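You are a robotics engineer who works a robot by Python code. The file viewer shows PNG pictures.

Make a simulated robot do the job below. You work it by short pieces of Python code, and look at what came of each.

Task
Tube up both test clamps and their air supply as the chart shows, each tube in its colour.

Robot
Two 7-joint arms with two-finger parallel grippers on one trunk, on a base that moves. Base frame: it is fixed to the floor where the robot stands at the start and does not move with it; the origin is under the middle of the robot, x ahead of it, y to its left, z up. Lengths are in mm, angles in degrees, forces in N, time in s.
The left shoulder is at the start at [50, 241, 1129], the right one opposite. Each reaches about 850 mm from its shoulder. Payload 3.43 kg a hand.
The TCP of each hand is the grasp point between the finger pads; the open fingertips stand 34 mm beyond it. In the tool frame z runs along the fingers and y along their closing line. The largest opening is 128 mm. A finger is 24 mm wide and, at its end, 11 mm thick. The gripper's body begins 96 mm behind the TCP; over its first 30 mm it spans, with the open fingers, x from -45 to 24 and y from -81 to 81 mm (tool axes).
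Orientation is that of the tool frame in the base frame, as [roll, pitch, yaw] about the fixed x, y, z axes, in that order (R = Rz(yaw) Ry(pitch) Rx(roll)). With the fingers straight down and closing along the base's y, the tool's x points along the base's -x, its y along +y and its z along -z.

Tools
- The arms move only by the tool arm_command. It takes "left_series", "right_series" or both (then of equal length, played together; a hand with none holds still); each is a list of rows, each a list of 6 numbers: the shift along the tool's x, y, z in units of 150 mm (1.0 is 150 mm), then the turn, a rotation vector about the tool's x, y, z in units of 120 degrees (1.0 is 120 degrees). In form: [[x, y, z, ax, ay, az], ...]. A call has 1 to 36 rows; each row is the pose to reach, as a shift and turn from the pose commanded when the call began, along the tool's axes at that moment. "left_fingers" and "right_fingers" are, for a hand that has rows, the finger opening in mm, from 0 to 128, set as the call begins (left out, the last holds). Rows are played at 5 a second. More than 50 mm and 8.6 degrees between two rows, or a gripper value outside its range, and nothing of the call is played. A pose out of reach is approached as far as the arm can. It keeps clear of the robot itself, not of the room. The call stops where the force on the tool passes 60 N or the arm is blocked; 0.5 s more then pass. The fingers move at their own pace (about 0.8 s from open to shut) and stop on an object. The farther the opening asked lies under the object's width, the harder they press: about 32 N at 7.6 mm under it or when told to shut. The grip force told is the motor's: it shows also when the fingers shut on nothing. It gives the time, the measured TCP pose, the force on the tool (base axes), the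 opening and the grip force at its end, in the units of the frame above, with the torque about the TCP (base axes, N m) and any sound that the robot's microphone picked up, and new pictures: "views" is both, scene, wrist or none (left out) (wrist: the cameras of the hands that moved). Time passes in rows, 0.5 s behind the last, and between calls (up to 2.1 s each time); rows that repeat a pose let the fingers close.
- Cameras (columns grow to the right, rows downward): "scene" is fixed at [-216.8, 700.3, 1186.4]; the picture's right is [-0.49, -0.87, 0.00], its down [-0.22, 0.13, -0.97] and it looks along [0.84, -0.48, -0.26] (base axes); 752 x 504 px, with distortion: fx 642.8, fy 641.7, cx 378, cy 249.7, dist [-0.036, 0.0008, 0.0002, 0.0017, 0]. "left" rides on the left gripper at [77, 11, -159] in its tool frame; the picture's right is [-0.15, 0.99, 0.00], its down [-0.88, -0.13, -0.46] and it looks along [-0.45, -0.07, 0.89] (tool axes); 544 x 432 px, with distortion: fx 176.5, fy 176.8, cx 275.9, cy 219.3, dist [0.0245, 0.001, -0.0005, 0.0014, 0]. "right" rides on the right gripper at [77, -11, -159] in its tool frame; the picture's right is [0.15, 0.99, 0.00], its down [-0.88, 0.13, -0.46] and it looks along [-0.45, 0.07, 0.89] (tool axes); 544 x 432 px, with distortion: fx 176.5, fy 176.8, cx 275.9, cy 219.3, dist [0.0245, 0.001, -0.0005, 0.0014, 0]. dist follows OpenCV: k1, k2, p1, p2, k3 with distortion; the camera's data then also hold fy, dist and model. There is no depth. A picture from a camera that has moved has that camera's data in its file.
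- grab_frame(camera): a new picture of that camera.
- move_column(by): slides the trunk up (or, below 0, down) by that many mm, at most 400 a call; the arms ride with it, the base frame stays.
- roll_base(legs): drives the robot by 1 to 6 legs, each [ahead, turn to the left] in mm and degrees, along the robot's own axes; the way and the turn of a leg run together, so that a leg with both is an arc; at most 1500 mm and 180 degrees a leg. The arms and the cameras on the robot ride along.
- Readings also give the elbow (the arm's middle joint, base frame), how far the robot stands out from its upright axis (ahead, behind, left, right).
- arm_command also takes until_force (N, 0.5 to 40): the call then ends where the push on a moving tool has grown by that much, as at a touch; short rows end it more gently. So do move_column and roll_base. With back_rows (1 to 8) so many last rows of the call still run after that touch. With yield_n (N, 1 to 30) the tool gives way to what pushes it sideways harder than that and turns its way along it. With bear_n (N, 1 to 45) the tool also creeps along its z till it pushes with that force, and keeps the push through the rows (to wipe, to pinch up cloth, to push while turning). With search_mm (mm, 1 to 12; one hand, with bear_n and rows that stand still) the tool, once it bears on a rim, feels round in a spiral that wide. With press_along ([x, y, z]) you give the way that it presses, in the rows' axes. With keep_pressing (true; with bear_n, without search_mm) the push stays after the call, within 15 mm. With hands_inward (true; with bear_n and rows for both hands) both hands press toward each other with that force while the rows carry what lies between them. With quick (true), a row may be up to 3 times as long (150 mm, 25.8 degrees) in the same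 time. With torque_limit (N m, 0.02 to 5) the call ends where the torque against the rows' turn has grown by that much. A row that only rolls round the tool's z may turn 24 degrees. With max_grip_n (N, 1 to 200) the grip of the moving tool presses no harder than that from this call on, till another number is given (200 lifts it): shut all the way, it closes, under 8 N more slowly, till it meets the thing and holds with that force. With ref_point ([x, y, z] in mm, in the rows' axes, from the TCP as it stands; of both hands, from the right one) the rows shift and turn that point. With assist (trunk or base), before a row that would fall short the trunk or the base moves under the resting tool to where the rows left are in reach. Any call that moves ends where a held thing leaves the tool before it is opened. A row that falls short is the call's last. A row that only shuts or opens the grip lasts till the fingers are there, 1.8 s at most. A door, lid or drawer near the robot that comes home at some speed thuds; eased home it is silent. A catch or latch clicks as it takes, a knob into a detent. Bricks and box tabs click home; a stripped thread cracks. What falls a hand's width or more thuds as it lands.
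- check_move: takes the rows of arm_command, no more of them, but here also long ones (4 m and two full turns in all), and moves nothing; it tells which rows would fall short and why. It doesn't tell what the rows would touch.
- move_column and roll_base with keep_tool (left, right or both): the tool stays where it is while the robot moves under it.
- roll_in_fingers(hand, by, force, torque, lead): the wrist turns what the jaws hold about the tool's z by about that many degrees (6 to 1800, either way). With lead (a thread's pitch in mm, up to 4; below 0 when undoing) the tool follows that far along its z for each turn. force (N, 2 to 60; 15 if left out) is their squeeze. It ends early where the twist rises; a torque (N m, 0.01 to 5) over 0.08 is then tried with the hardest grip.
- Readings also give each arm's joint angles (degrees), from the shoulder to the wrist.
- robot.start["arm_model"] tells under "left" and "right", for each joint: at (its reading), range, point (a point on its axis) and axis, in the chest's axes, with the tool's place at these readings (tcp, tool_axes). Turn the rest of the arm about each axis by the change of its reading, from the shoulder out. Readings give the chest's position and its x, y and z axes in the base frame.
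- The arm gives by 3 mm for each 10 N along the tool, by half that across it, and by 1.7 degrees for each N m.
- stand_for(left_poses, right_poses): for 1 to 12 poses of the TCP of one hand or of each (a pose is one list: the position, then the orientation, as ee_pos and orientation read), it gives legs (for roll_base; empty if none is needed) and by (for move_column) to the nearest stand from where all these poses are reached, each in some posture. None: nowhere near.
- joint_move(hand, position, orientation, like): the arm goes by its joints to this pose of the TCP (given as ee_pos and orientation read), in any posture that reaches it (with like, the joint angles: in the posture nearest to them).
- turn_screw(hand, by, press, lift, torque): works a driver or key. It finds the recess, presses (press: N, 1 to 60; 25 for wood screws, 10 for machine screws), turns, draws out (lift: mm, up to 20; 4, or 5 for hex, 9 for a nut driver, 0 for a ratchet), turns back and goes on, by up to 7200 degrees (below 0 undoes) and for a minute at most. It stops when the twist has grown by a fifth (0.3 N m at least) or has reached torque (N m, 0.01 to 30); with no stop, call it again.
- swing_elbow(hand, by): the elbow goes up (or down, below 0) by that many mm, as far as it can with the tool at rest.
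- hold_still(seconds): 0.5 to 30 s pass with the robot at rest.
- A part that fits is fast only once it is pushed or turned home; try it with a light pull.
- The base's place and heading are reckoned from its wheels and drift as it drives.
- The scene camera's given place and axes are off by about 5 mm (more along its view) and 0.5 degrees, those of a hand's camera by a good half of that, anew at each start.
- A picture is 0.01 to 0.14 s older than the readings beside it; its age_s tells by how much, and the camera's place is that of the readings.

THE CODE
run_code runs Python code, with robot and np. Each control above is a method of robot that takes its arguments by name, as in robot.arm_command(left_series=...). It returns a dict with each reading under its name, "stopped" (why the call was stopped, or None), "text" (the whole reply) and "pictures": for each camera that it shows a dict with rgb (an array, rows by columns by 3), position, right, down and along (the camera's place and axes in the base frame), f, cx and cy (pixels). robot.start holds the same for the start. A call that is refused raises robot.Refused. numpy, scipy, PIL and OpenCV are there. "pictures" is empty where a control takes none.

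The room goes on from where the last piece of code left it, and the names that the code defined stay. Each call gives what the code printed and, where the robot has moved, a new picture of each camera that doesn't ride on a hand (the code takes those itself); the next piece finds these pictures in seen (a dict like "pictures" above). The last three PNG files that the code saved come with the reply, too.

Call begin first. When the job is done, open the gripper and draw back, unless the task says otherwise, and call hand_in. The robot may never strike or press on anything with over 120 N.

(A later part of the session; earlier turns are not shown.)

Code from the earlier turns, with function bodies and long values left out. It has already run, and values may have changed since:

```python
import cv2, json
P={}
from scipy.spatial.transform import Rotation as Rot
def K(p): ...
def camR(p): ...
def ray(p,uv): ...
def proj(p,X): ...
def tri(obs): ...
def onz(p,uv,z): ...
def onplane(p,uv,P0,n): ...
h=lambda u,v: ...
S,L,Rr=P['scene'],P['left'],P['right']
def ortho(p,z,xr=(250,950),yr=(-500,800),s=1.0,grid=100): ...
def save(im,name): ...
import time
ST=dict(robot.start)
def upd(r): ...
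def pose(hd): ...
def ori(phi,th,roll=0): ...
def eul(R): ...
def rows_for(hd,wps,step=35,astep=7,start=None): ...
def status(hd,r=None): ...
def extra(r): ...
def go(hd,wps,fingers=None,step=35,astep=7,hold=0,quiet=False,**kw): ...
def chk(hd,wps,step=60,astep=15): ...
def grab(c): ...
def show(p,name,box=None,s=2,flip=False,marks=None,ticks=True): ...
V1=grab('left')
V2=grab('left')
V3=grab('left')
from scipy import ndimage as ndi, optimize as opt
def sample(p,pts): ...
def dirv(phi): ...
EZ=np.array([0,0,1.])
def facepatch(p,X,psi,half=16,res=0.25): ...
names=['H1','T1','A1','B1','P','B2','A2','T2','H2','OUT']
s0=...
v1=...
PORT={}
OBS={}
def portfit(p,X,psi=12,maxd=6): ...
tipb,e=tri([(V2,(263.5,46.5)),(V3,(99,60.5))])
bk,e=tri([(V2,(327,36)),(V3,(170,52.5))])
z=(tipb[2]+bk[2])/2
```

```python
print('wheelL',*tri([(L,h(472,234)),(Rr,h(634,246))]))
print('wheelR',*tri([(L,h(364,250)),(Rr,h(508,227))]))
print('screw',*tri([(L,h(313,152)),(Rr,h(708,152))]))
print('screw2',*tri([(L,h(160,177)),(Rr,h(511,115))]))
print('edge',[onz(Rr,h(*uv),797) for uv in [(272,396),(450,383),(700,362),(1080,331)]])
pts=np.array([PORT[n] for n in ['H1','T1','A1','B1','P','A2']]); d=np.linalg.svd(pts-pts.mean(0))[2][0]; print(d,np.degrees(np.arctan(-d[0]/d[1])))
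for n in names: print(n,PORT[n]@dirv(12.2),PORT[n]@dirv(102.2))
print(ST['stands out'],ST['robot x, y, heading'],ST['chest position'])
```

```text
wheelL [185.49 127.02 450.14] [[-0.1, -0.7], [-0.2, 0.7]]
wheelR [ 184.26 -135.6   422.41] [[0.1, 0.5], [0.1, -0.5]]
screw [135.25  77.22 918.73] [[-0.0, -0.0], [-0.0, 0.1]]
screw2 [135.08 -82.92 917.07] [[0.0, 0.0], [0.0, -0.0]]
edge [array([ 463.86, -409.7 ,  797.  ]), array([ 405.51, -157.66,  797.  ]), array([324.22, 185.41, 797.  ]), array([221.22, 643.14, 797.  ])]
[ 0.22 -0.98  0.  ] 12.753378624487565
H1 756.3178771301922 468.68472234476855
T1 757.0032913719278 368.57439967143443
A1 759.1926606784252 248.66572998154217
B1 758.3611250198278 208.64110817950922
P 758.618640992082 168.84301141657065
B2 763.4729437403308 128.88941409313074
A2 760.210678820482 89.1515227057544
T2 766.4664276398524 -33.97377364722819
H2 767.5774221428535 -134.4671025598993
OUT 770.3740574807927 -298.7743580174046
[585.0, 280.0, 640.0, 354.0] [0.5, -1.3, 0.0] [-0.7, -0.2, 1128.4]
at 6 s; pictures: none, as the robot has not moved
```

```python
r=go('left',[((480,450,1020),ori(5,25)),((380,320,1120),ori(0,15))])
print(ST['stands out'])
r=upd(robot.roll_base(legs=[[0,39],[110,0],[0,-26]])); print(r['text'])
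```

```text
left t 8.8 p [ 380.6  321.7 1124.7] phi 0.1 th 14.8 roll 0.1 F [-0.1, 0.4, 0.5] w 127.9 g 0.1 q [-3, 124, 31, 116, -57, 84, -142] el [76.0, 491.0, 1306.0] stop None
   >> left joints allow a turn about the tool's z of: [30.0, -330.0]
[403.0, 280.0, 568.0, 353.0]
time: 13.4
left_ee_pos: [386.1, 465.4, 1124.6]
left_orientation: [-179.9, 14.8, -167.4]
left_ft_force: [-0.6, 0.6, 0.1]
left_torque: [0.02, -0.02, -0.01]
left_gripper_width: 127.9
left_grasp_force: 0.0
left_joint angles: [-3.4, 123.7, 31.2, 115.2, -57.2, 84.5, -142.1]
left_elbow: [52.1, 565.4, 1308.0]
right_ee_pos: [388.4, 110.8, 1126.3]
right_orientation: [-179.9, 0.0, -167.3]
right_ft_force: [0.3, 0.5, -0.3]
right_torque: [0.03, -0.01, -0.02]
right_gripper_width: 127.8
right_grasp_force: 0.1
right_joint angles: [107.4, 12.7, -62.3, 104.0, -63.6, 114.6, -78.6]
right_elbow: [479.6, -142.9, 1228.0]
trunk travel left (down, up): [-300.0, 102.0]
robot x, y, heading: [84.2, 64.8, 12.7]
stands out: [403.0, 280.0, 568.0, 353.0]
chest position: [85.6, 67.8, 1128.3]
chest axes: [[0.9756, 0.2195, -0.0001], [-0.2195, 0.9756, 0.0002], [0.0001, -0.0002, 1.0]]
at 13 s; pictures: scene
```

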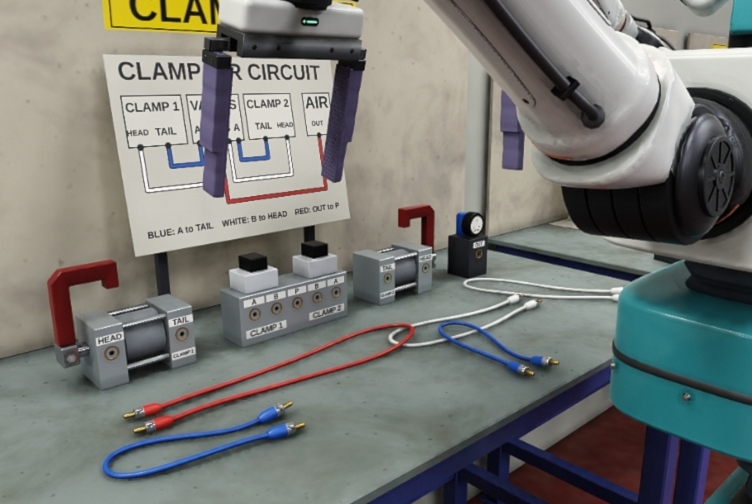

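```python
AM=robot.start['arm_model']
def fk(hd,q,full=False):
    m=AM[hd]; R=np.eye(3); t=np.zeros(3); pts=[]
    for i in range(7):
        pt=np.array(m['point'][i]); ax=np.array(m['axis'][i]); ax=ax/np.linalg.norm(ax)
        pts.append(R@pt+t)
        Ri=Rot.from_rotvec(ax*np.radians(q[i]-m['at'][i])).as_matrix()
        t=t+R@(pt-Ri@pt); R=R@Ri
    C=np.array(ST['chest axes']).T; c=np.array(ST['chest position'])
    p=C@(R@np.array(m['tcp'])+t)+c; Rt=C@R@np.array(m['tool_axes']).T
    if full: return p,Rt,[C@x+c for x in pts]
    return p,Rt
def ik(hd,p,R,q0,w=0.02,margin=4):
    rg=np.array(AM[hd]['range']); q0=np.clip(np.array(q0,float),rg[:,0]+margin+.1,rg[:,1]-margin-.1)
    def f(q):
        pp,RR=fk(hd,q); return np.r_[pp-p,np.degrees(Rot.from_matrix(RR@R.T).as_rotvec())*4,w*(q-q0)]
    s=opt.least_squares(f,q0,bounds=(rg[:,0]+margin,rg[:,1]-margin)); return s.x,np.linalg.norm(s.fun[:6])
for hd in('left','right'): print(fk(hd,ST[hd+'_joint angles'])[0]-pose(hd)[0])
PSI=12.9
def B(a,l,z): return a*dirv(PSI)+l*dirv(PSI+90)+z*EZ
def toB(X): X=np.array(X); return np.array([X@dirv(PSI),X@dirv(PSI+90),X[2]])
q=np.array(ST['left_joint angles']); qf=q.copy(); qf[4]+=180; qf[5]*=-1; qf[6]+=180
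print(qf,fk('left',qf)[0])
for nm,X,ph in [('blue1',B(500,360,832),-90),('T1',B(725,369,872),13),('H1',B(725,469,872),13),('A1',B(725,249,872),13),('P',B(725,169,872),13),('T2',B(725,-31,872),13),('red',B(620,470,832),90),('blue2',B(420,29,832),180)]:
    for q0 in ([-30,110,25,100,-85,50,-140],[-30,110,25,100,95,-50,40]):
        q,e=ik('left',X,ori(ph,20),q0); print(nm,q.round(),round(e,1),toB(fk('left',q,True)[2][3]).round())
for nm,X,ph in [('OUT',B(725,-298,872),13),('H2',B(725,-131,872),13),('P',B(725,169,872),13),('w1',B(600,-220,832),-80),('w2',B(480,-380,832),-120),('blue2',B(420,29,832),-180)]:
    for q0 in ([-30,110,25,100,-85,50,-140],[-30,110,25,100,95,-50,40]):
        q,e=ik('right',X,ori(ph,20),q0); print('R',nm,q.round(),round(e,1),toB(fk('right',q,True)[2][3]).round())
```

```text
[ 0.1  -0.72  0.28]
[-0.83 -0.45 -0.54]
[ -3.4 123.7  31.2 115.2 122.8 -84.5  37.9] [ 386.16  464.8  1124.92]
blue1 [ -44.  143.  -12.  109. -160.  -31. -153.] 55.5 [ 333.  477. 1293.]
blue1 [-61. 114.  40. 105. 118. -60. -81.] 0.0 [ 277.  567. 1180.]
T1 [ -62.  143.   35.   80.  -69.   42. -149.] 8.9 [ 383.  464. 1233.]
T1 [-62. 143.  35.  80. 111. -41.  31.] 8.9 [ 383.  464. 1233.]
H1 [ -62.  138.   29.   71.  -58.   42. -168.] 5.7 [ 369.  485. 1225.]
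H1 [-62. 141.  26.  68. 129. -41.   7.] 0.0 [ 375.  477. 1227.]
A1 [ -62.  143.   44.   94.  -86.   41. -127.] 52.4 [ 383.  463. 1236.]
A1 [-62. 143.  44.  94.  94. -41.  53.] 52.4 [ 383.  463. 1236.]
P [ -62.  143.   48.  100.  -91.   40. -118.] 92.9 [ 383.  462. 1237.]
P [-62. 143.  48. 100.  88. -40.  62.] 93.0 [ 383.  462. 1237.]
T2 [ -62.  143.   55.  110.  -98.   33. -105.] 219.2 [ 383.  460. 1239.]
T2 [-62. 143.  55. 110.  82. -33.  75.] 219.2 [ 383.  460. 1239.]
red [-60. 143.  24.  87. -79.  56. -65.] 0.0 [ 378.  467. 1239.]
red [-60. 143.  24.  87. 101. -56. 115.] 0.0 [ 378.  467. 1239.]
blue2 [-62. 143.  54. 127. -64.  49.  62.] 146.7 [ 383.  461. 1239.]
blue2 [-62. 143.  29. 121. 160. -25. 168.] 209.7 [ 382.  466. 1232.]
R OUT [ -62.  143.   33.   77.  -65.   41. -155.] 6.4 [ 379. -373. 1233.]
R OUT [-62. 143.  33.  77. 115. -41.  25.] 6.4 [ 379. -373. 1233.]
R H2 [ -62.  143.   45.   96.  -88.   41. -124.] 66.5 [ 380. -370. 1236.]
R H2 [-62. 143.  46.  96.  92. -41.  56.] 66.5 [ 380. -370. 1236.]
R P [ -62.  143.   56.  112.  -99.   31. -103.] 253.2 [ 380. -369. 1239.]
R P [-62. 143.  56. 112.  81. -31.  77.] 253.2 [ 380. -369. 1239.]
R w1 [-62. 143.  42. 102. -84.  66. -32.] 49.7 [ 380. -371. 1235.]
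R w1 [-62. 143.  42. 102.  96. -66. 148.] 49.7 [ 380. -371. 1235.]
R w2 [-48. 143.   8. 102. -63.  57. -19.] 0.0 [ 346. -379. 1280.]
R w2 [-48. 143.   8. 102. 117. -57. 161.] 0.0 [ 346. -379. 1280.]
R blue2 [-62. 143.  51. 126. -62.  46.  81.] 104.5 [ 380. -369. 1238.]
R blue2 [-62. 143.  21. 127. 160. -10. 168.] 215.2 [ 378. -376. 1230.]
at 13 s; pictures: none, as the robot has not moved
```

```python
def ikc(hd,p,R,q0,margin=3):
    # centre the joints in their ranges (soft), keep the branch of q0
    rg=np.array(AM[hd]['range']); mid=rg.mean(1); hw=(rg[:,1]-rg[:,0])/2
    q0=np.clip(np.array(q0,float),rg[:,0]+margin+.1,rg[:,1]-margin-.1)
    def f(q):
        pp,RR=fk(hd,q); return np.r_[pp-p,np.degrees(Rot.from_matrix(RR@R.T).as_rotvec())*4,2*((q-mid)/hw)**3]
    s=opt.least_squares(f,q0,bounds=(rg[:,0]+margin,rg[:,1]-margin),max_nfev=80); return s.x,np.linalg.norm(s.fun[:6])
def sols(hd,p,R):
    out=[]
    for q0 in ([70,30,-90,90,-70,70,-90],[70,30,-90,90,110,-70,90],[70,30,-90,90,110,-70,-60],[70,30,-90,90,-70,70,90],[60,30,-40,90,-120,70,120],[60,30,-40,90,60,-70,-20]):
        q,e=ikc(hd,p,R,q0)
        if e<1 and not any(np.abs(q-o).max()<8 for o in out): out.append(q)
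    return out
t0=time.time()
for nm,X,ph in [('blue1',B(500,360,832),-90),('T1',B(725,369,872),13),('H1',B(725,469,872),13),('P',B(725,169,872),13),('T2',B(725,-31,872),13),('red',B(620,470,832),90),('blue2',B(420,29,832),180)]:
    for q in sols('left',X,ori(ph,20)): print(nm,q.round(),toB(fk('left',q,True)[2][3]).round())
for nm,X,ph in [('OUT',B(725,-298,872),13),('H2',B(725,-131,872),13),('P',B(725,169,872),13),('w1',B(600,-220,832),-80),('w2',B(480,-380,832),-120),('blue2',B(420,29,832),-180)]:
    for q in sols('right',X,ori(ph,20)): print('R',nm,q.round(),toB(fk('right',q,True)[2][3]).round())
print(time.time()-t0)
```

```text
blue1 [ 65.  73. -74. 105. 100. -78. -74.] [ 254.  578. 1087.]
blue1 [ 71.  73. -81. 105. -78.  77. 105.] [ 255.  578. 1095.]
T1 [  89.   47.  -94.   77. -100.   68. -147.] [ 376.  501. 1121.]
T1 [ 80.  47. -80.  77.  73. -73.  31.] [ 374.  500. 1092.]
H1 [  86.   54.  -90.   68.  -96.   67. -164.] [ 350.  525. 1115.]
H1 [ 77.  53. -75.  68.  76. -72.  15.] [ 349.  523. 1089.]
P [  92.   23.  -99.   74. -103.   70. -124.] [ 443.  389. 1133.]
P [ 85.  23. -88.  74.  70. -76.  54.] [ 442.  391. 1104.]
T2 [  88.  -14.  -96.   38. -103.   73. -125.] [ 445.  193. 1117.]
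T2 [ 85. -14. -86.  38.  67. -77.  54.] [ 444.  193. 1102.]
red [  88.   55. -101.   87. -109.   85.  -68.] [ 344.  530. 1119.]
red [ 83.  56. -93.  87.  68. -88. 111.] [ 341.  532. 1103.]
blue2 [  91.    6. -104.   92.  -71.   82.   70.] [ 460.  300. 1126.]
blue2 [  86.    7.  -99.   92.  105.  -87. -109.] [ 459.  304. 1105.]
R OUT [  88.   48.  -94.   75.  -99.   67. -151.] [ 368. -413. 1120.]
R OUT [ 79.  48. -79.  75.  73. -73.  27.] [ 366. -412. 1091.]
R H2 [  91.   30.  -98.   77. -103.   69. -130.] [ 425. -334. 1131.]
R H2 [ 84.  30. -87.  77.  70. -75.  48.] [ 423. -335. 1100.]
R w1 [  95.   34. -111.   88.  -96.   89.  -33.] [ 414. -354. 1144.]
R w1 [  91.   35. -105.   88.   80.  -92.  147.] [ 412. -358. 1129.]
R w2 [  91.   67. -105.  102.  -97.   96.  -12.] [ 285. -473. 1125.]
R w2 [ 86.  67. -99. 102.  82. -98. 168.] [ 283. -473. 1116.]
R blue2 [  88.   19. -101.  102.  -74.   77.   92.] [ 446. -279. 1114.]
R blue2 [ 84.  20. -96. 102. 102. -81. -87.] [ 444. -282. 1093.]
11.930322408676147
at 13 s; pictures: none, as the robot has not moved
```

```python
def simpath(hd,q1,q0=None,n=10):
    q0=np.array(ST[hd+'_joint angles'] if q0 is None else q0)
    for s in np.linspace(0,1,n+1):
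        q=q0+(np.array(q1)-q0)*s; p,R,pts=fk(hd,q,True); print(round(s,1),'tip',toB(p+34*R[:,2]).round(),'wrist',toB(pts[5]).round(),'elbow',toB(pts[3]).round())
XR=B(480,-250,1080); RR_=ori(13,15)
qR,e=ikc('right',XR,RR_,[79,48,-79,75,73,-73,27]); print(qR.round(),e); simpath('right',qR)
XL=B(480,380,1080)
qL,e=ikc('left',XL,RR_,[79,48,-79,75,73,-73,27]); print(qL.round(),e); simpath('left',qL)
```

```text
[ 125.   69.  -91.  122.  105. -101.   54.] 0.01281457082640293
0.0 tip [ 402.   21. 1092.] wrist [ 402.   21. 1362.] elbow [ 437. -246. 1229.]
0.1 tip [ 331.   75. 1114.] wrist [ 412.   -3. 1359.] elbow [ 428. -276. 1234.]
0.2 tip [ 281.  125. 1182.] wrist [ 420.  -28. 1356.] elbow [ 416. -304. 1239.]
0.3 tip [ 282.  161. 1279.] wrist [ 427.  -54. 1353.] elbow [ 402. -332. 1241.]
0.4 tip [ 343.  172. 1372.] wrist [ 432.  -82. 1350.] elbow [ 386. -359. 1242.]
0.5 tip [ 449.  148. 1425.] wrist [ 435. -110. 1346.] elbow [ 367. -383. 1241.]
0.6 tip [ 565.   86. 1415.] wrist [ 436. -139. 1340.] elbow [ 347. -407. 1237.]
0.7 tip [ 648.   -2. 1342.] wrist [ 435. -167. 1334.] elbow [ 325. -428. 1232.]
0.8 tip [ 663.  -97. 1230.] wrist [ 431. -196. 1327.] elbow [ 302. -447. 1224.]
0.9 tip [ 604. -182. 1119.] wrist [ 426. -224. 1318.] elbow [ 278. -463. 1214.]
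1.0 tip [ 489. -250. 1047.] wrist [ 419. -250. 1308.] elbow [ 253. -477. 1201.]
[ 122.   75.  -89.  121.  103. -103.   48.] 0.014611077720301336
0.0 tip [ 489.  367. 1092.] wrist [ 420.  367. 1353.] elbow [ 178.  540. 1308.]
0.1 tip [ 507.  294. 1135.] wrist [ 400.  413. 1353.] elbow [ 144.  556. 1285.]
0.2 tip [ 532.  258. 1227.] wrist [ 382.  450. 1343.] elbow [ 122.  570. 1255.]
0.3 tip [ 556.  279. 1330.] wrist [ 372.  477. 1328.] elbow [ 111.  582. 1222.]
0.4 tip [ 581.  348. 1398.] wrist [ 370.  492. 1311.] elbow [ 112.  590. 1190.]
0.5 tip [ 613.  428. 1405.] wrist [ 375.  494. 1295.] elbow [ 125.  596. 1164.]
0.6 tip [ 648.  476. 1350.] wrist [ 386.  486. 1286.] elbow [ 145.  598. 1146.]
0.7 tip [ 668.  473. 1260.] wrist [ 399.  467. 1283.] elbow [ 170.  598. 1139.]
0.8 tip [ 650.  433. 1164.] wrist [ 410.  441. 1287.] elbow [ 196.  595. 1143.]
0.9 tip [ 586.  392. 1087.] wrist [ 417.  411. 1296.] elbow [ 219.  589. 1158.]
1.0 tip [ 489.  380. 1047.] wrist [ 419.  380. 1308.] elbow [ 235.  582. 1182.]
at 13 s; pictures: none, as the robot has not moved
```

```python
_status=status
def status(hd,r=None):
    p,R=pose(hd); y=R[:,1]
    phi=np.degrees(np.arctan2(-y[0],y[1])); H=dirv(phi)
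    th=np.degrees(np.arctan2(R[:,2]@H,-R[2,2]))
    print(hd,'t',ST['time'],'B',toB(p),'phi %.1f th %.1f roll %.1f'%(phi,th,np.degrees(np.arcsin(y[2]))),'FB',toB(ST[hd+'_ft_force']).round(1),'w',ST[hd+'_gripper_width'],'g',ST[hd+'_grasp_force'],'q',np.round(ST[hd+'_joint angles']).astype(int).tolist(),'el',toB(ST[hd+'_elbow']).round().tolist(),'cz',ST['chest position'][2],'stop',ST['stopped'])
def extra(r):
    known=('time:','left_','right_','trunk travel','robot x','stands out','chest ','left joints allow','right joints allow')
    ls=[l for l in r['text'].split('\n') if l.strip() and not l.startswith(known)]
    if ls: print('   >>',' | '.join(ls))
r=go('right',[(B(520,-200,1040),ori(13,20))])
r=upd(robot.joint_move(hand='left',position=XL.tolist(),orientation=eul(RR_),like=qL.tolist())); status('left'); extra(r)
```

```text
right t 15.5 B [ 517.05 -199.77 1038.5 ] phi 13.0 th 20.1 roll 0.4 FB [-0.4 -0.4 -0.4] w 127.8 g 0.1 q [108, 62, -83, 125, -87, 95, -117] el [302.0, -459.0, 1181.0] cz 1129.8 stop None
left t 21.2 B [ 479.05  379.22 1080.9 ] phi 13.0 th 15.2 roll -0.0 FB [ 1.  -0.3 -0.2] w 127.9 g 0.0 q [114, 75, -79, 122, 102, -105, 48] el [238.0, 584.0, 1176.0] cz 1131.8 stop None
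at 21 s; pictures: scene
```

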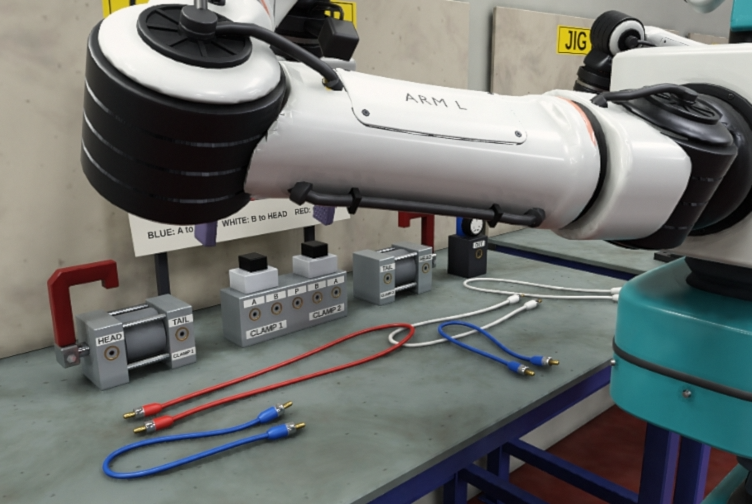

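```python
def shot(hd):
    p=dict(grab(hd)); p['tool']=pose(hd); p['hd']=hd; return p
CV={'left':[],'right':[]}
for X,o in [(B(650,380,930),ori(13,20)),(B(660,300,900),ori(-22,25)),(B(670,330,900),ori(48,25)),(B(680,230,900),ori(13,45,20)),(B(680,200,900),ori(13,40,-20)),(B(690,150,910),ori(13,10)),(B(660,100,900),ori(0,30))]:
    r=go('left',[(X,o)],hold=2); CV['left'].append(shot('left'))
r=go('left',[(B(600,380,1000),ori(13,20))])
save(np.vstack([np.hstack([v['rgb'] for v in CV['left'][:3]]),np.hstack([v['rgb'] for v in CV['left'][3:6]])]),'a.png')
```

```text
left t 23.1 B [650.5 377.5 931.1] phi 13.2 th 19.9 roll -0.0 FB [-0.2  0.4  0.4] w 127.9 g 0.1 q [96, 60, -94, 98, 81, -75, 40] el [321.0, 547.0, 1147.0] cz 1132.2 stop None
left t 24.8 B [659.52 303.11 898.3 ] phi -22.3 th 24.8 roll -0.1 FB [-0.1  0.7  0. ] w 127.9 g 0.0 q [90, 57, -94, 96, 88, -62, 5] el [335.0, 537.0, 1130.0] cz 1131.0 stop None
left t 27.4 B [670.2  330.52 899.4 ] phi 48.4 th 25.0 roll -0.3 FB [0.5 0.5 0.5] w 127.9 g 0.1 q [91, 45, -96, 96, 65, -84, 89] el [382.0, 493.0, 1142.0] cz 1137.4 stop None
left t 29.4 B [681.05 230.06 899.2 ] phi 12.8 th 46.8 roll 20.1 FB [-0.4 -0.7 -0.6] w 127.9 g 0.1 q [92, 34, -108, 108, 37, -82, 77] el [418.0, 444.0, 1140.0] cz 1140.6 stop None
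left t 31.1 B [679.73 200.1  900.9 ] phi 13.2 th 41.6 roll -19.9 FB [ 0.6  0.1 -0.7] w 127.9 g 0.0 q [83, 50, -95, 109, 48, -51, 83] el [368.0, 510.0, 1114.0] cz 1145.4 stop None
left t 32.9 B [689.19 150.03 910.8 ] phi 13.0 th 10.0 roll -0.1 FB [0.3 0.7 0.4] w 127.9 g 0.0 q [94, 20, -96, 72, 87, -80, 53] el [444.0, 372.0, 1157.0] cz 1141.0 stop None
left t 34.4 B [659.34  99.   898.5 ] phi -0.1 th 30.3 roll -0.1 FB [-0.4  0.4 -0.6] w 127.9 g 0.0 q [94, 25, -102, 99, 64, -66, 69] el [440.0, 403.0, 1159.0] cz 1141.0 stop None
left t 36.6 B [600.42 380.15 999.6 ] phi 12.9 th 19.9 roll -0.3 FB [0.5 1.  0.1] w 127.9 g 0.1 q [106, 67, -95, 108, 86, -83, 42] el [287.0, 566.0, 1178.0] cz 1141.5 stop None
at 37 s; pictures: scene, a.png
```

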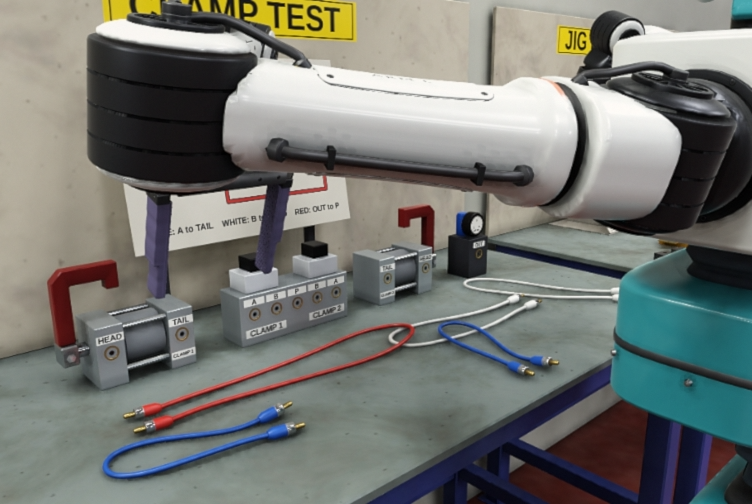

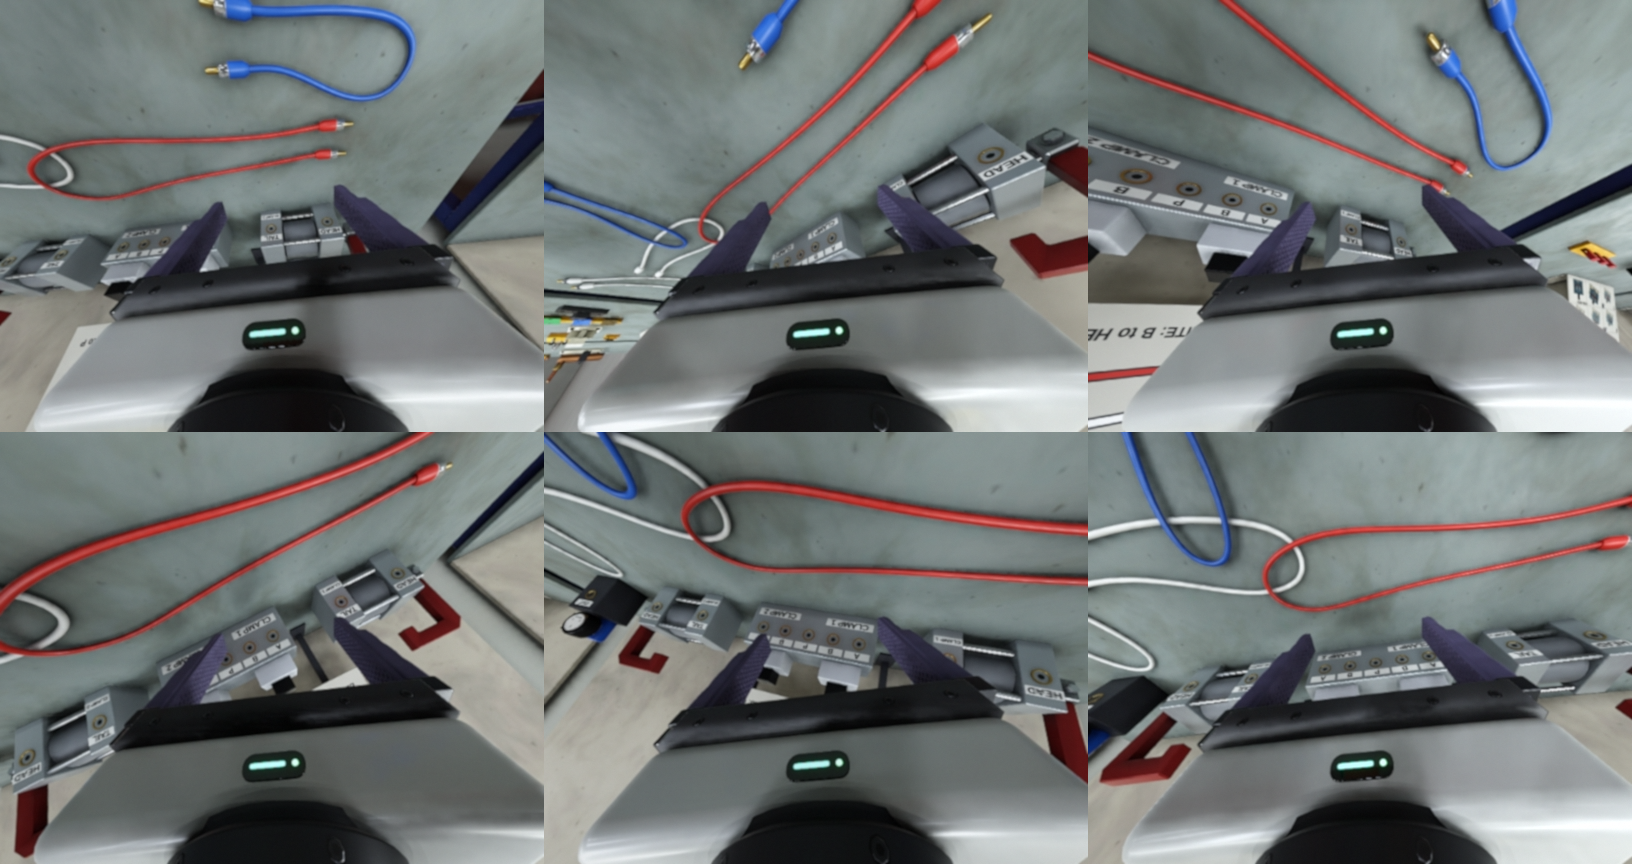

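```python
for X,o in [(B(650,-220,930),ori(13,20)),(B(660,-200,900),ori(-22,25)),(B(670,-100,900),ori(40,25)),(B(680,-80,900),ori(13,45,20)),(B(680,0,900),ori(13,40,-20)),(B(690,20,910),ori(13,10)),(B(660,70,900),ori(30,30))]:
    r=go('right',[(X,o)],hold=2); CV['right'].append(shot('right'))
r=go('right',[(B(600,-200,1000),ori(13,20))])
save(np.vstack([np.hstack([v['rgb'] for v in CV['right'][:3]]),np.hstack([v['rgb'] for v in CV['right'][3:6]])]),'b.png')
```

```text
right t 38.4 B [ 650.89 -221.91  930.3 ] phi 13.2 th 20.1 roll -0.1 FB [0.4 0.  0.1] w 127.8 g 0.0 q [92, 52, -91, 100, -104, 77, -132] el [351.0, -429.0, 1149.0] cz 1141.5 stop None
right t 40.1 B [ 661.5  -199.31  899.4 ] phi -22.4 th 25.1 roll -0.2 FB [-0.1 -0.4  0.3] w 127.8 g 0.0 q [88, 40, -94, 96, -117, 86, -87] el [396.0, -380.0, 1138.0] cz 1147.1 stop None
right t 42.6 B [ 668.78 -100.34  900.5 ] phi 40.1 th 25.2 roll 0.1 FB [ 0.5  0.4 -0.3] w 127.8 g 0.1 q [87, 41, -92, 96, -106, 64, -148] el [392.0, -381.0, 1133.0] cz 1147.1 stop None
right t 44.3 B [679.1 -79.  900.2] phi 13.1 th 46.5 roll 20.1 FB [ 0.6  0.4 -0.6] w 127.8 g 0.0 q [73, 45, -86, 110, -144, 56, -93] el [370.0, -401.0, 1081.0] cz 1147.1 stop None
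right t 46.2 B [679.61  -0.64 900.6 ] phi 12.9 th 41.9 roll -20.2 FB [-0.5  0.2  0. ] w 127.8 g 0.1 q [85, 9, -98, 88, -138, 92, -105] el [456.0, -227.0, 1118.0] cz 1149.5 stop None
right t 48.0 B [690.63  21.05 909.8 ] phi 13.1 th 10.0 roll 0.2 FB [0.3 0.8 0. ] w 127.8 g 0.1 q [84, 6, -80, 61, -107, 89, -127] el [457.0, -210.0, 1119.0] cz 1149.5 stop None
right t 49.3 B [660.66  70.69 899.2 ] phi 30.2 th 30.0 roll -0.2 FB [-0.2 -0.3  0. ] w 127.8 g 0.1 q [81, 13, -87, 89, -125, 75, -119] el [451.0, -247.0, 1101.0] cz 1149.5 stop None
right t 51.6 B [ 597.69 -200.19 1002.  ] phi 12.9 th 20.1 roll 0.0 FB [-0.9 -0.2  0.1] w 127.8 g 0.0 q [89, 54, -75, 111, -102, 93, -125] el [342.0, -436.0, 1148.0] cz 1146.3 stop None
at 52 s; pictures: scene, b.png
```

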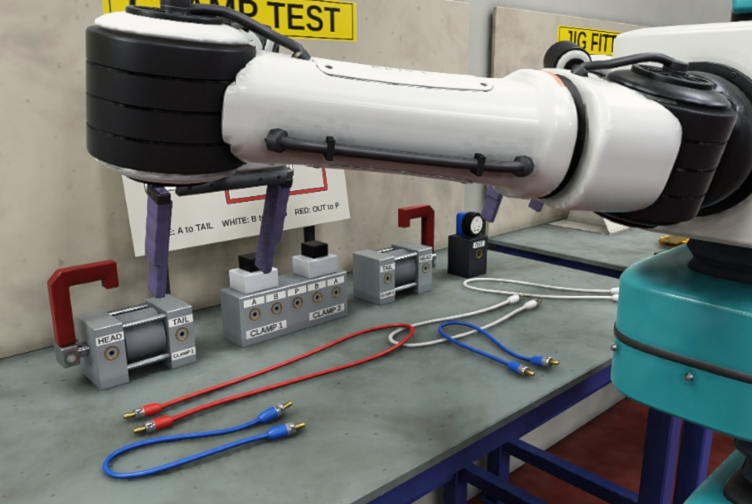

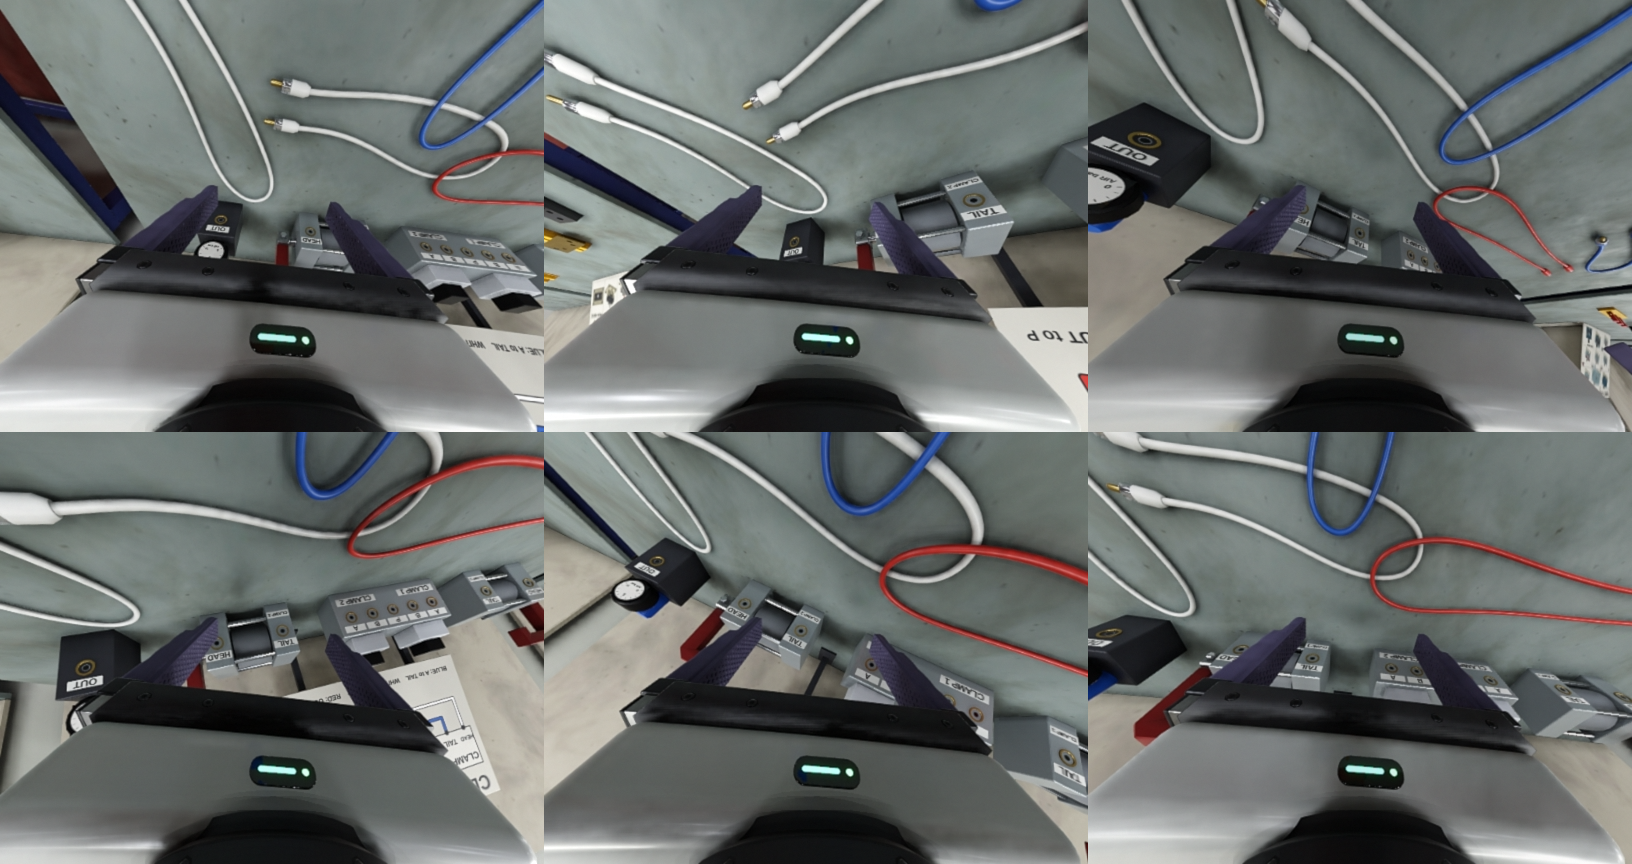

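```python
CAL={'left':np.zeros(6),'right':np.zeros(6)}
def corr(p,c=None):
    c=CAL[p['hd']] if c is None else c
    R=camR(p); R2=R@Rot.from_rotvec(np.radians(c[3:])).as_matrix()
    q=dict(p); q['position']=p['position']+R@c[:3]; q['right'],q['down'],q['along']=R2.T; return q
L0=dict(zip(names,[459,359,239,199,159,119,79,-41,-141,-308]))
# first guess of the frame drift from the valve ports
p=CV['left'][5]
for n in ['A1','B1','P','B2','A2']:
    uv,sc,Y=portfit(p,PORT[n],13,9); print(n,toB(PORT[n]),toB(Y),round(sc,2))
```

```text
A1 [762.17 239.37 846.75] [762.18 237.62 846.75] 0.66
B1 [760.85 199.36 847.25] [760.86 197.61 848.25] 0.7
P [760.62 159.56 847.48] [760.63 157.56 848.23] 0.67
B2 [764.99 119.55 846.  ] [764.99 117.05 843.25] 0.71
A2 [761.24  79.86 847.51] [761.25  78.11 847.26] 0.67
at 52 s; pictures: none, as the robot has not moved
```

```python
PORT={n:B(761,L0[n]-1.5,847.5) for n in names}
def gather(thr=0.55,maxd=6):
    ob=[]
    for hd in CV:
        for k,p0 in enumerate(CV[hd]):
            p=corr(p0)
            for n in names:
                c=(PORT[n]-p['position'])@camR(p)
                if c[2]<30: continue
                uv=proj(p,PORT[n]); d=PORT[n]-p['position']; dist=np.linalg.norm(d)
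                if not(12<uv[0]<532 and 12<uv[1]<300) or dist>480 or (d/dist)@dirv(PSI)<0.35: continue
                uv,sc,Y=portfit(p,PORT[n],PSI,maxd)
                if sc>thr: ob.append((hd,k,n,uv,sc))
    return ob
def ba(ob):
    keys=[(hd,k) for hd in CV for k in range(len(CV[hd]))]
    x0=np.r_[CAL['left'],CAL['right'],np.concatenate([PORT[n] for n in names]),np.zeros(6*len(keys))]
    def f(x):
        cams={}
        for i,(hd,k) in enumerate(keys):
            c=(x[:6] if hd=='left' else x[6:12])+x[42+6*i:48+6*i]; cams[hd,k]=corr(CV[hd][k],c)
        res=[(proj(cams[hd,k],x[12+3*names.index(n):15+3*names.index(n)])-uv)/0.25 for hd,k,n,uv,sc in ob]
        return np.r_[np.concatenate(res),x[:12]/np.tile([3,3,3,.4,.4,.4],2),x[42:]/np.tile([.4,.4,.4,.1,.1,.1],len(keys))]
    s=opt.least_squares(f,x0,loss='soft_l1',max_nfev=15); x=s.x
    CAL['left']=x[:6];CAL['right']=x[6:12]
    for i,n in enumerate(names): PORT[n]=x[12+3*i:15+3*i]
    cov=np.linalg.inv(s.jac.T@s.jac); sd=np.sqrt(np.diag(cov))
    print('rms px',np.sqrt(np.mean(s.fun[:2*len(ob)]**2))*.25,len(ob)); print(CAL,sd[:12])
    for i,n in enumerate(names): print(n,toB(PORT[n]),sd[12+3*i:15+3*i],sum(o[2]==n for o in ob))
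ob=gather(); ba(ob); ob=gather(0.55,4); ba(ob)
```

```text
rms px 0.49946438887090333 69
{'left': array([-0.46, -0.11, -1.04,  0.11, -0.05, -0.08]), 'right': array([ 0.62, -0.02, -1.04,  0.14,  0.43,  0.17])} [0.86 1.09 1.03 0.19 0.14 0.12 1.6  1.4  1.12 0.22 0.25 0.12]
H1 [761.37 456.94 847.3 ] [1.25 1.06 1.29] 6
T1 [761.18 357.22 847.38] [1.09 0.96 1.18] 5
A1 [761.12 237.47 847.5 ] [1.01 0.84 1.04] 9
B1 [760.97 197.65 847.46] [1.07 0.8  1.04] 7
P [761.03 157.5  847.55] [1.06 0.79 1.01] 8
B2 [761.19 117.47 847.52] [1.05 0.77 1.01] 8
A2 [761.17  77.39 847.46] [1.19 0.82 1.12] 6
T2 [761.3  -43.03 847.47] [1.24 0.82 1.12] 10
H2 [ 760.93 -142.81  847.49] [2.33 1.59 1.56] 4
OUT [ 761.67 -308.33  847.01] [2.13 2.12 1.66] 6
rms px 0.08813370390731746 74
{'left': array([-2.14, -0.56, -1.66, -0.18,  0.1 , -0.06]), 'right': array([ 2.61,  0.13, -0.35,  0.01,  0.31,  0.12])} [0.76 0.9  0.81 0.14 0.11 0.1  0.72 0.9  0.77 0.15 0.11 0.1 ]
H1 [762.37 456.86 847.74] [1.01 1.02 1.1 ] 6
T1 [762.16 356.69 848.01] [0.91 0.89 0.99] 6
A1 [761.66 236.49 848.37] [0.79 0.7  0.83] 10
B1 [761.67 196.55 848.34] [0.8  0.67 0.82] 7
P [761.6  156.44 848.41] [0.79 0.64 0.8 ] 8
B2 [761.74 116.58 848.39] [0.76 0.63 0.76] 9
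A2 [761.67  76.5  848.42] [0.78 0.64 0.78] 8
T2 [761.51 -43.52 848.66] [0.79 0.64 0.76] 10
H2 [ 762.13 -143.97  848.24] [0.98 0.74 0.9 ] 4
OUT [ 761.78 -304.4   847.62] [1.27 0.94 1.1 ] 6
at 52 s; pictures: none, as the robot has not moved
```

```python
ob=gather(0.55,3); ba(ob)
def shot(hd):
    p=dict(grab(hd)); p['tool']=pose(hd); p['hd']=hd; return corr(p)
CC={hd:[corr(v) for v in CV[hd]] for hd in CV}
def orthoB(p,z,ar=(340,800),lr=(-520,820),s=1.0,grid=100):
    As=ar[1]-(np.arange(int((ar[1]-ar[0])*s))+.5)/s; Ls=lr[1]-(np.arange(int((lr[1]-lr[0])*s))+.5)/s
    Lg,Ag=np.meshgrid(Ls,As); pts=(Ag[...,None]*dirv(PSI)+Lg[...,None]*dirv(PSI+90)+z*EZ).reshape(-1,3)
    c=(pts-p['position'])@camR(p); xn=c[:,0]/c[:,2]; yn=c[:,1]/c[:,2]
    k1,k2,p1,p2,k3=p['dist']; r2=xn**2+yn**2; f=1+k1*r2+k2*r2**2
    xd=xn*f+2*p1*xn*yn+p2*(r2+2*xn**2); yd=yn*f+p1*(r2+2*yn**2)+2*p2*xn*yn
    u=(xd*p['f']+p['cx']).reshape(Ag.shape).astype('f4'); v=(yd*p['fy']+p['cy']).reshape(Ag.shape).astype('f4')
    u[((c[:,2]<=0)|(r2>6)).reshape(Ag.shape)]=-10
    im=cv2.remap(np.ascontiguousarray(p['rgb']),u,v,cv2.INTER_CUBIC)
    if grid:
        for a in range(int(np.ceil(ar[0]/grid)*grid),int(ar[1]),grid):
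            r=int((ar[1]-a)*s); cv2.putText(im,str(a),(2,r+4),0,0.4,(255,255,0),1)
            for l in range(int(np.ceil(lr[0]/grid)*grid),int(lr[1]),grid):
                cv2.drawMarker(im,(int((lr[1]-l)*s),r),(255,255,0),0,5)
        for l in range(int(np.ceil(lr[0]/grid)*grid),int(lr[1]),grid):
            cc=int((lr[1]-l)*s); cv2.putText(im,str(l),(cc-12,12),0,0.4,(255,255,0),1)
    return im
# calibrate the scene camera on the ports (rotation + small shift)
S['hd']='scene'; CAL['scene']=np.zeros(6)
so=[(n,s0[n]) for n in names]
for it in range(2):
    s=opt.least_squares(lambda c:np.r_[np.concatenate([(proj(corr(S,c),PORT[n])-uv)/.3 for n,uv in so]),c/[5,5,8,.6,.6,.6]],CAL['scene']); CAL['scene']=s.x
    so=[(n,portfit(corr(S),PORT[n],PSI,4)[0]) for n in names]
print(s.x,s.fun[:20]*.3)
def scene():
    p=dict(grab('scene')); p['hd']='scene'; return corr(p)
SC=scene()
save(orthoB(SC,803),'a.png')
save(np.hstack([orthoB(CC['left'][i],805,(480,700),(300,530),3,20) for i in (0,1)]),'b.png')
```

```text
rms px 0.05882256552099813 74
{'left': array([-2.49,  0.35, -1.77, -0.19,  0.06, -0.04]), 'right': array([ 2.84,  0.79, -0.69,  0.  ,  0.21,  0.15])} [0.68 0.86 0.75 0.14 0.11 0.1  0.71 0.9  0.74 0.15 0.11 0.1 ]
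H1 [762.94 456.36 848.56] [0.95 0.98 1.05] 6
T1 [762.3  355.86 849.06] [0.84 0.86 0.92] 6
A1 [762.06 235.89 849.21] [0.73 0.68 0.8 ] 10
B1 [761.87 195.86 849.3 ] [0.75 0.65 0.79] 7
P [761.81 155.91 849.39] [0.74 0.63 0.77] 8
B2 [761.8  116.02 849.42] [0.71 0.61 0.73] 9
A2 [761.68  76.05 849.48] [0.73 0.63 0.74] 8
T2 [761.4  -43.83 849.68] [0.76 0.64 0.74] 10
H2 [ 761.62 -144.18  849.57] [0.94 0.73 0.87] 4
OUT [ 760.81 -304.03  849.1 ] [1.27 0.94 1.07] 6
[ 4.42 -3.42  4.86  0.54  0.02  0.15] [-0.19  0.16  0.24 -0.11 -0.   -0.01  0.15 -0.05  0.03 -0.15 -0.07  0.03
 -0.05  0.04 -0.02 -0.08 -0.09  0.08  0.    0.08]
at 52 s; pictures: a.png, b.png
```

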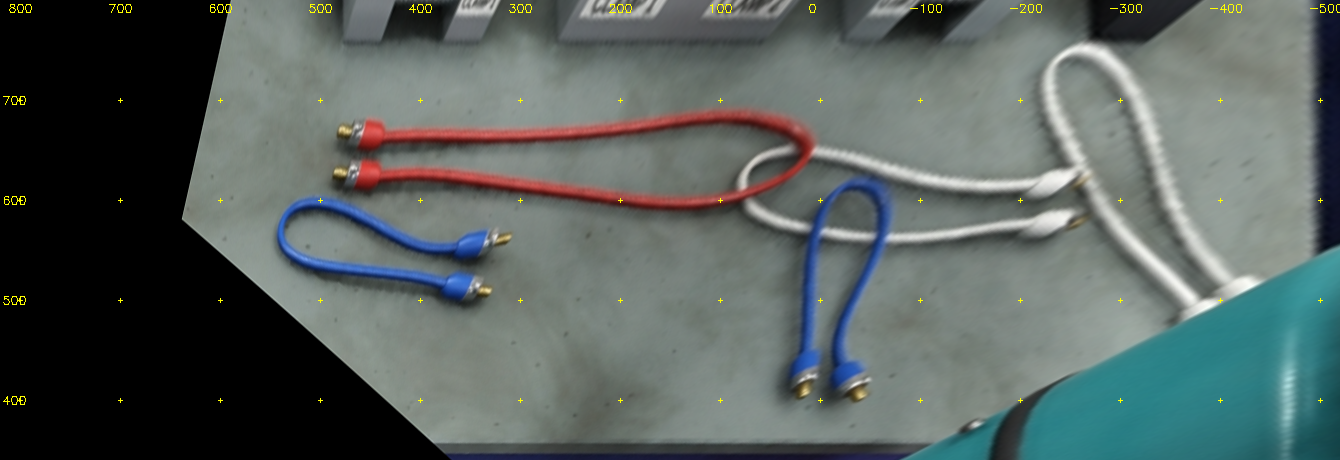

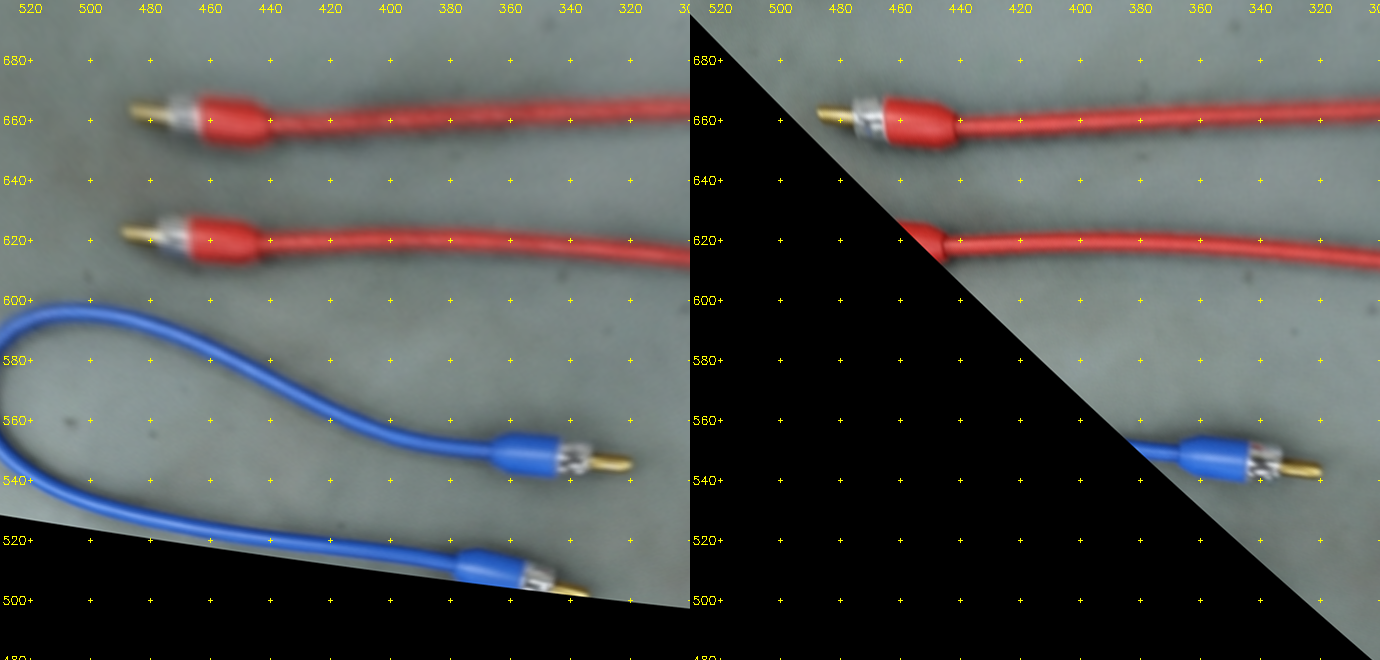

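```python
print([toB(onz(L,h(*uv),798)).round() for uv in [(922,133),(910,300),(898,480)]],[toB(onz(Rr,h(*uv),798)).round() for uv in [(270,396),(300,455)]])
r=go('left',[(B(470,220,920),ori(13,20)),(B(470,220,850),ori(13,20))],fingers=0,hold=2)
pc=shot('left'); p,R=pose('left')
show(pc,'a.png',box=(235,150,325,260),s=6,marks=proj(pc,[p+R@np.array(v) for v in [(12,0,34),(-12,0,34),(12,11,34),(12,-11,34),(12,0,0),(12,0,-50)]]))
r=go('left',[(B(470,220,828),ori(13,20))],step=2,until_force=3)
p,R=pose('left'); print('corner z',(p+R@np.array([12,0,34]))[2])
r=go('left',[(B(470,220,900),ori(13,20))])
```

```text
[array([363., 695., 798.]), array([566., 698., 798.]), array([903., 697., 798.])] [array([ 360., -505.,  798.]), array([ 458., -502.,  798.])]
left t 54.0 B [468.24 220.94 849.2 ] phi 12.8 th 19.9 roll 0.3 FB [ 0.3 -0.6 -1.2] w 0.0 g 24.7 q [90, 50, -108, 138, 56, -79, 93] el [368.0, 512.0, 1137.0] cz 1144.2 stop None
left t 56.4 B [468.71 219.4  835.9 ] phi 12.8 th 19.9 roll 0.3 FB [-1.4  0.   0.4] w 0.0 g 25.1 q [88, 49, -109, 136, 54, -78, 94] el [366.0, 514.0, 1131.0] cz 1144.2 stop stopped in row 9 (left hand): the force on the tool changed by as much as was asked; the commanded pose now lies on the row's line, as far along as the tool got
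   >> stopped in row 9 (left hand): the force on the tool changed by as much as was asked; the commanded pose now lies on the row's line, as far along as the tool got
corner z 799.8460873131469
left t 57.3 B [467.57 221.61 898.3 ] phi 13.4 th 20.1 roll -0.1 FB [-0.2  0.7  0.2] w 0.0 g 24.9 q [95, 52, -101, 140, 66, -83, 91] el [361.0, 518.0, 1160.0] cz 1144.2 stop None
at 57 s; pictures: scene, a.png
```

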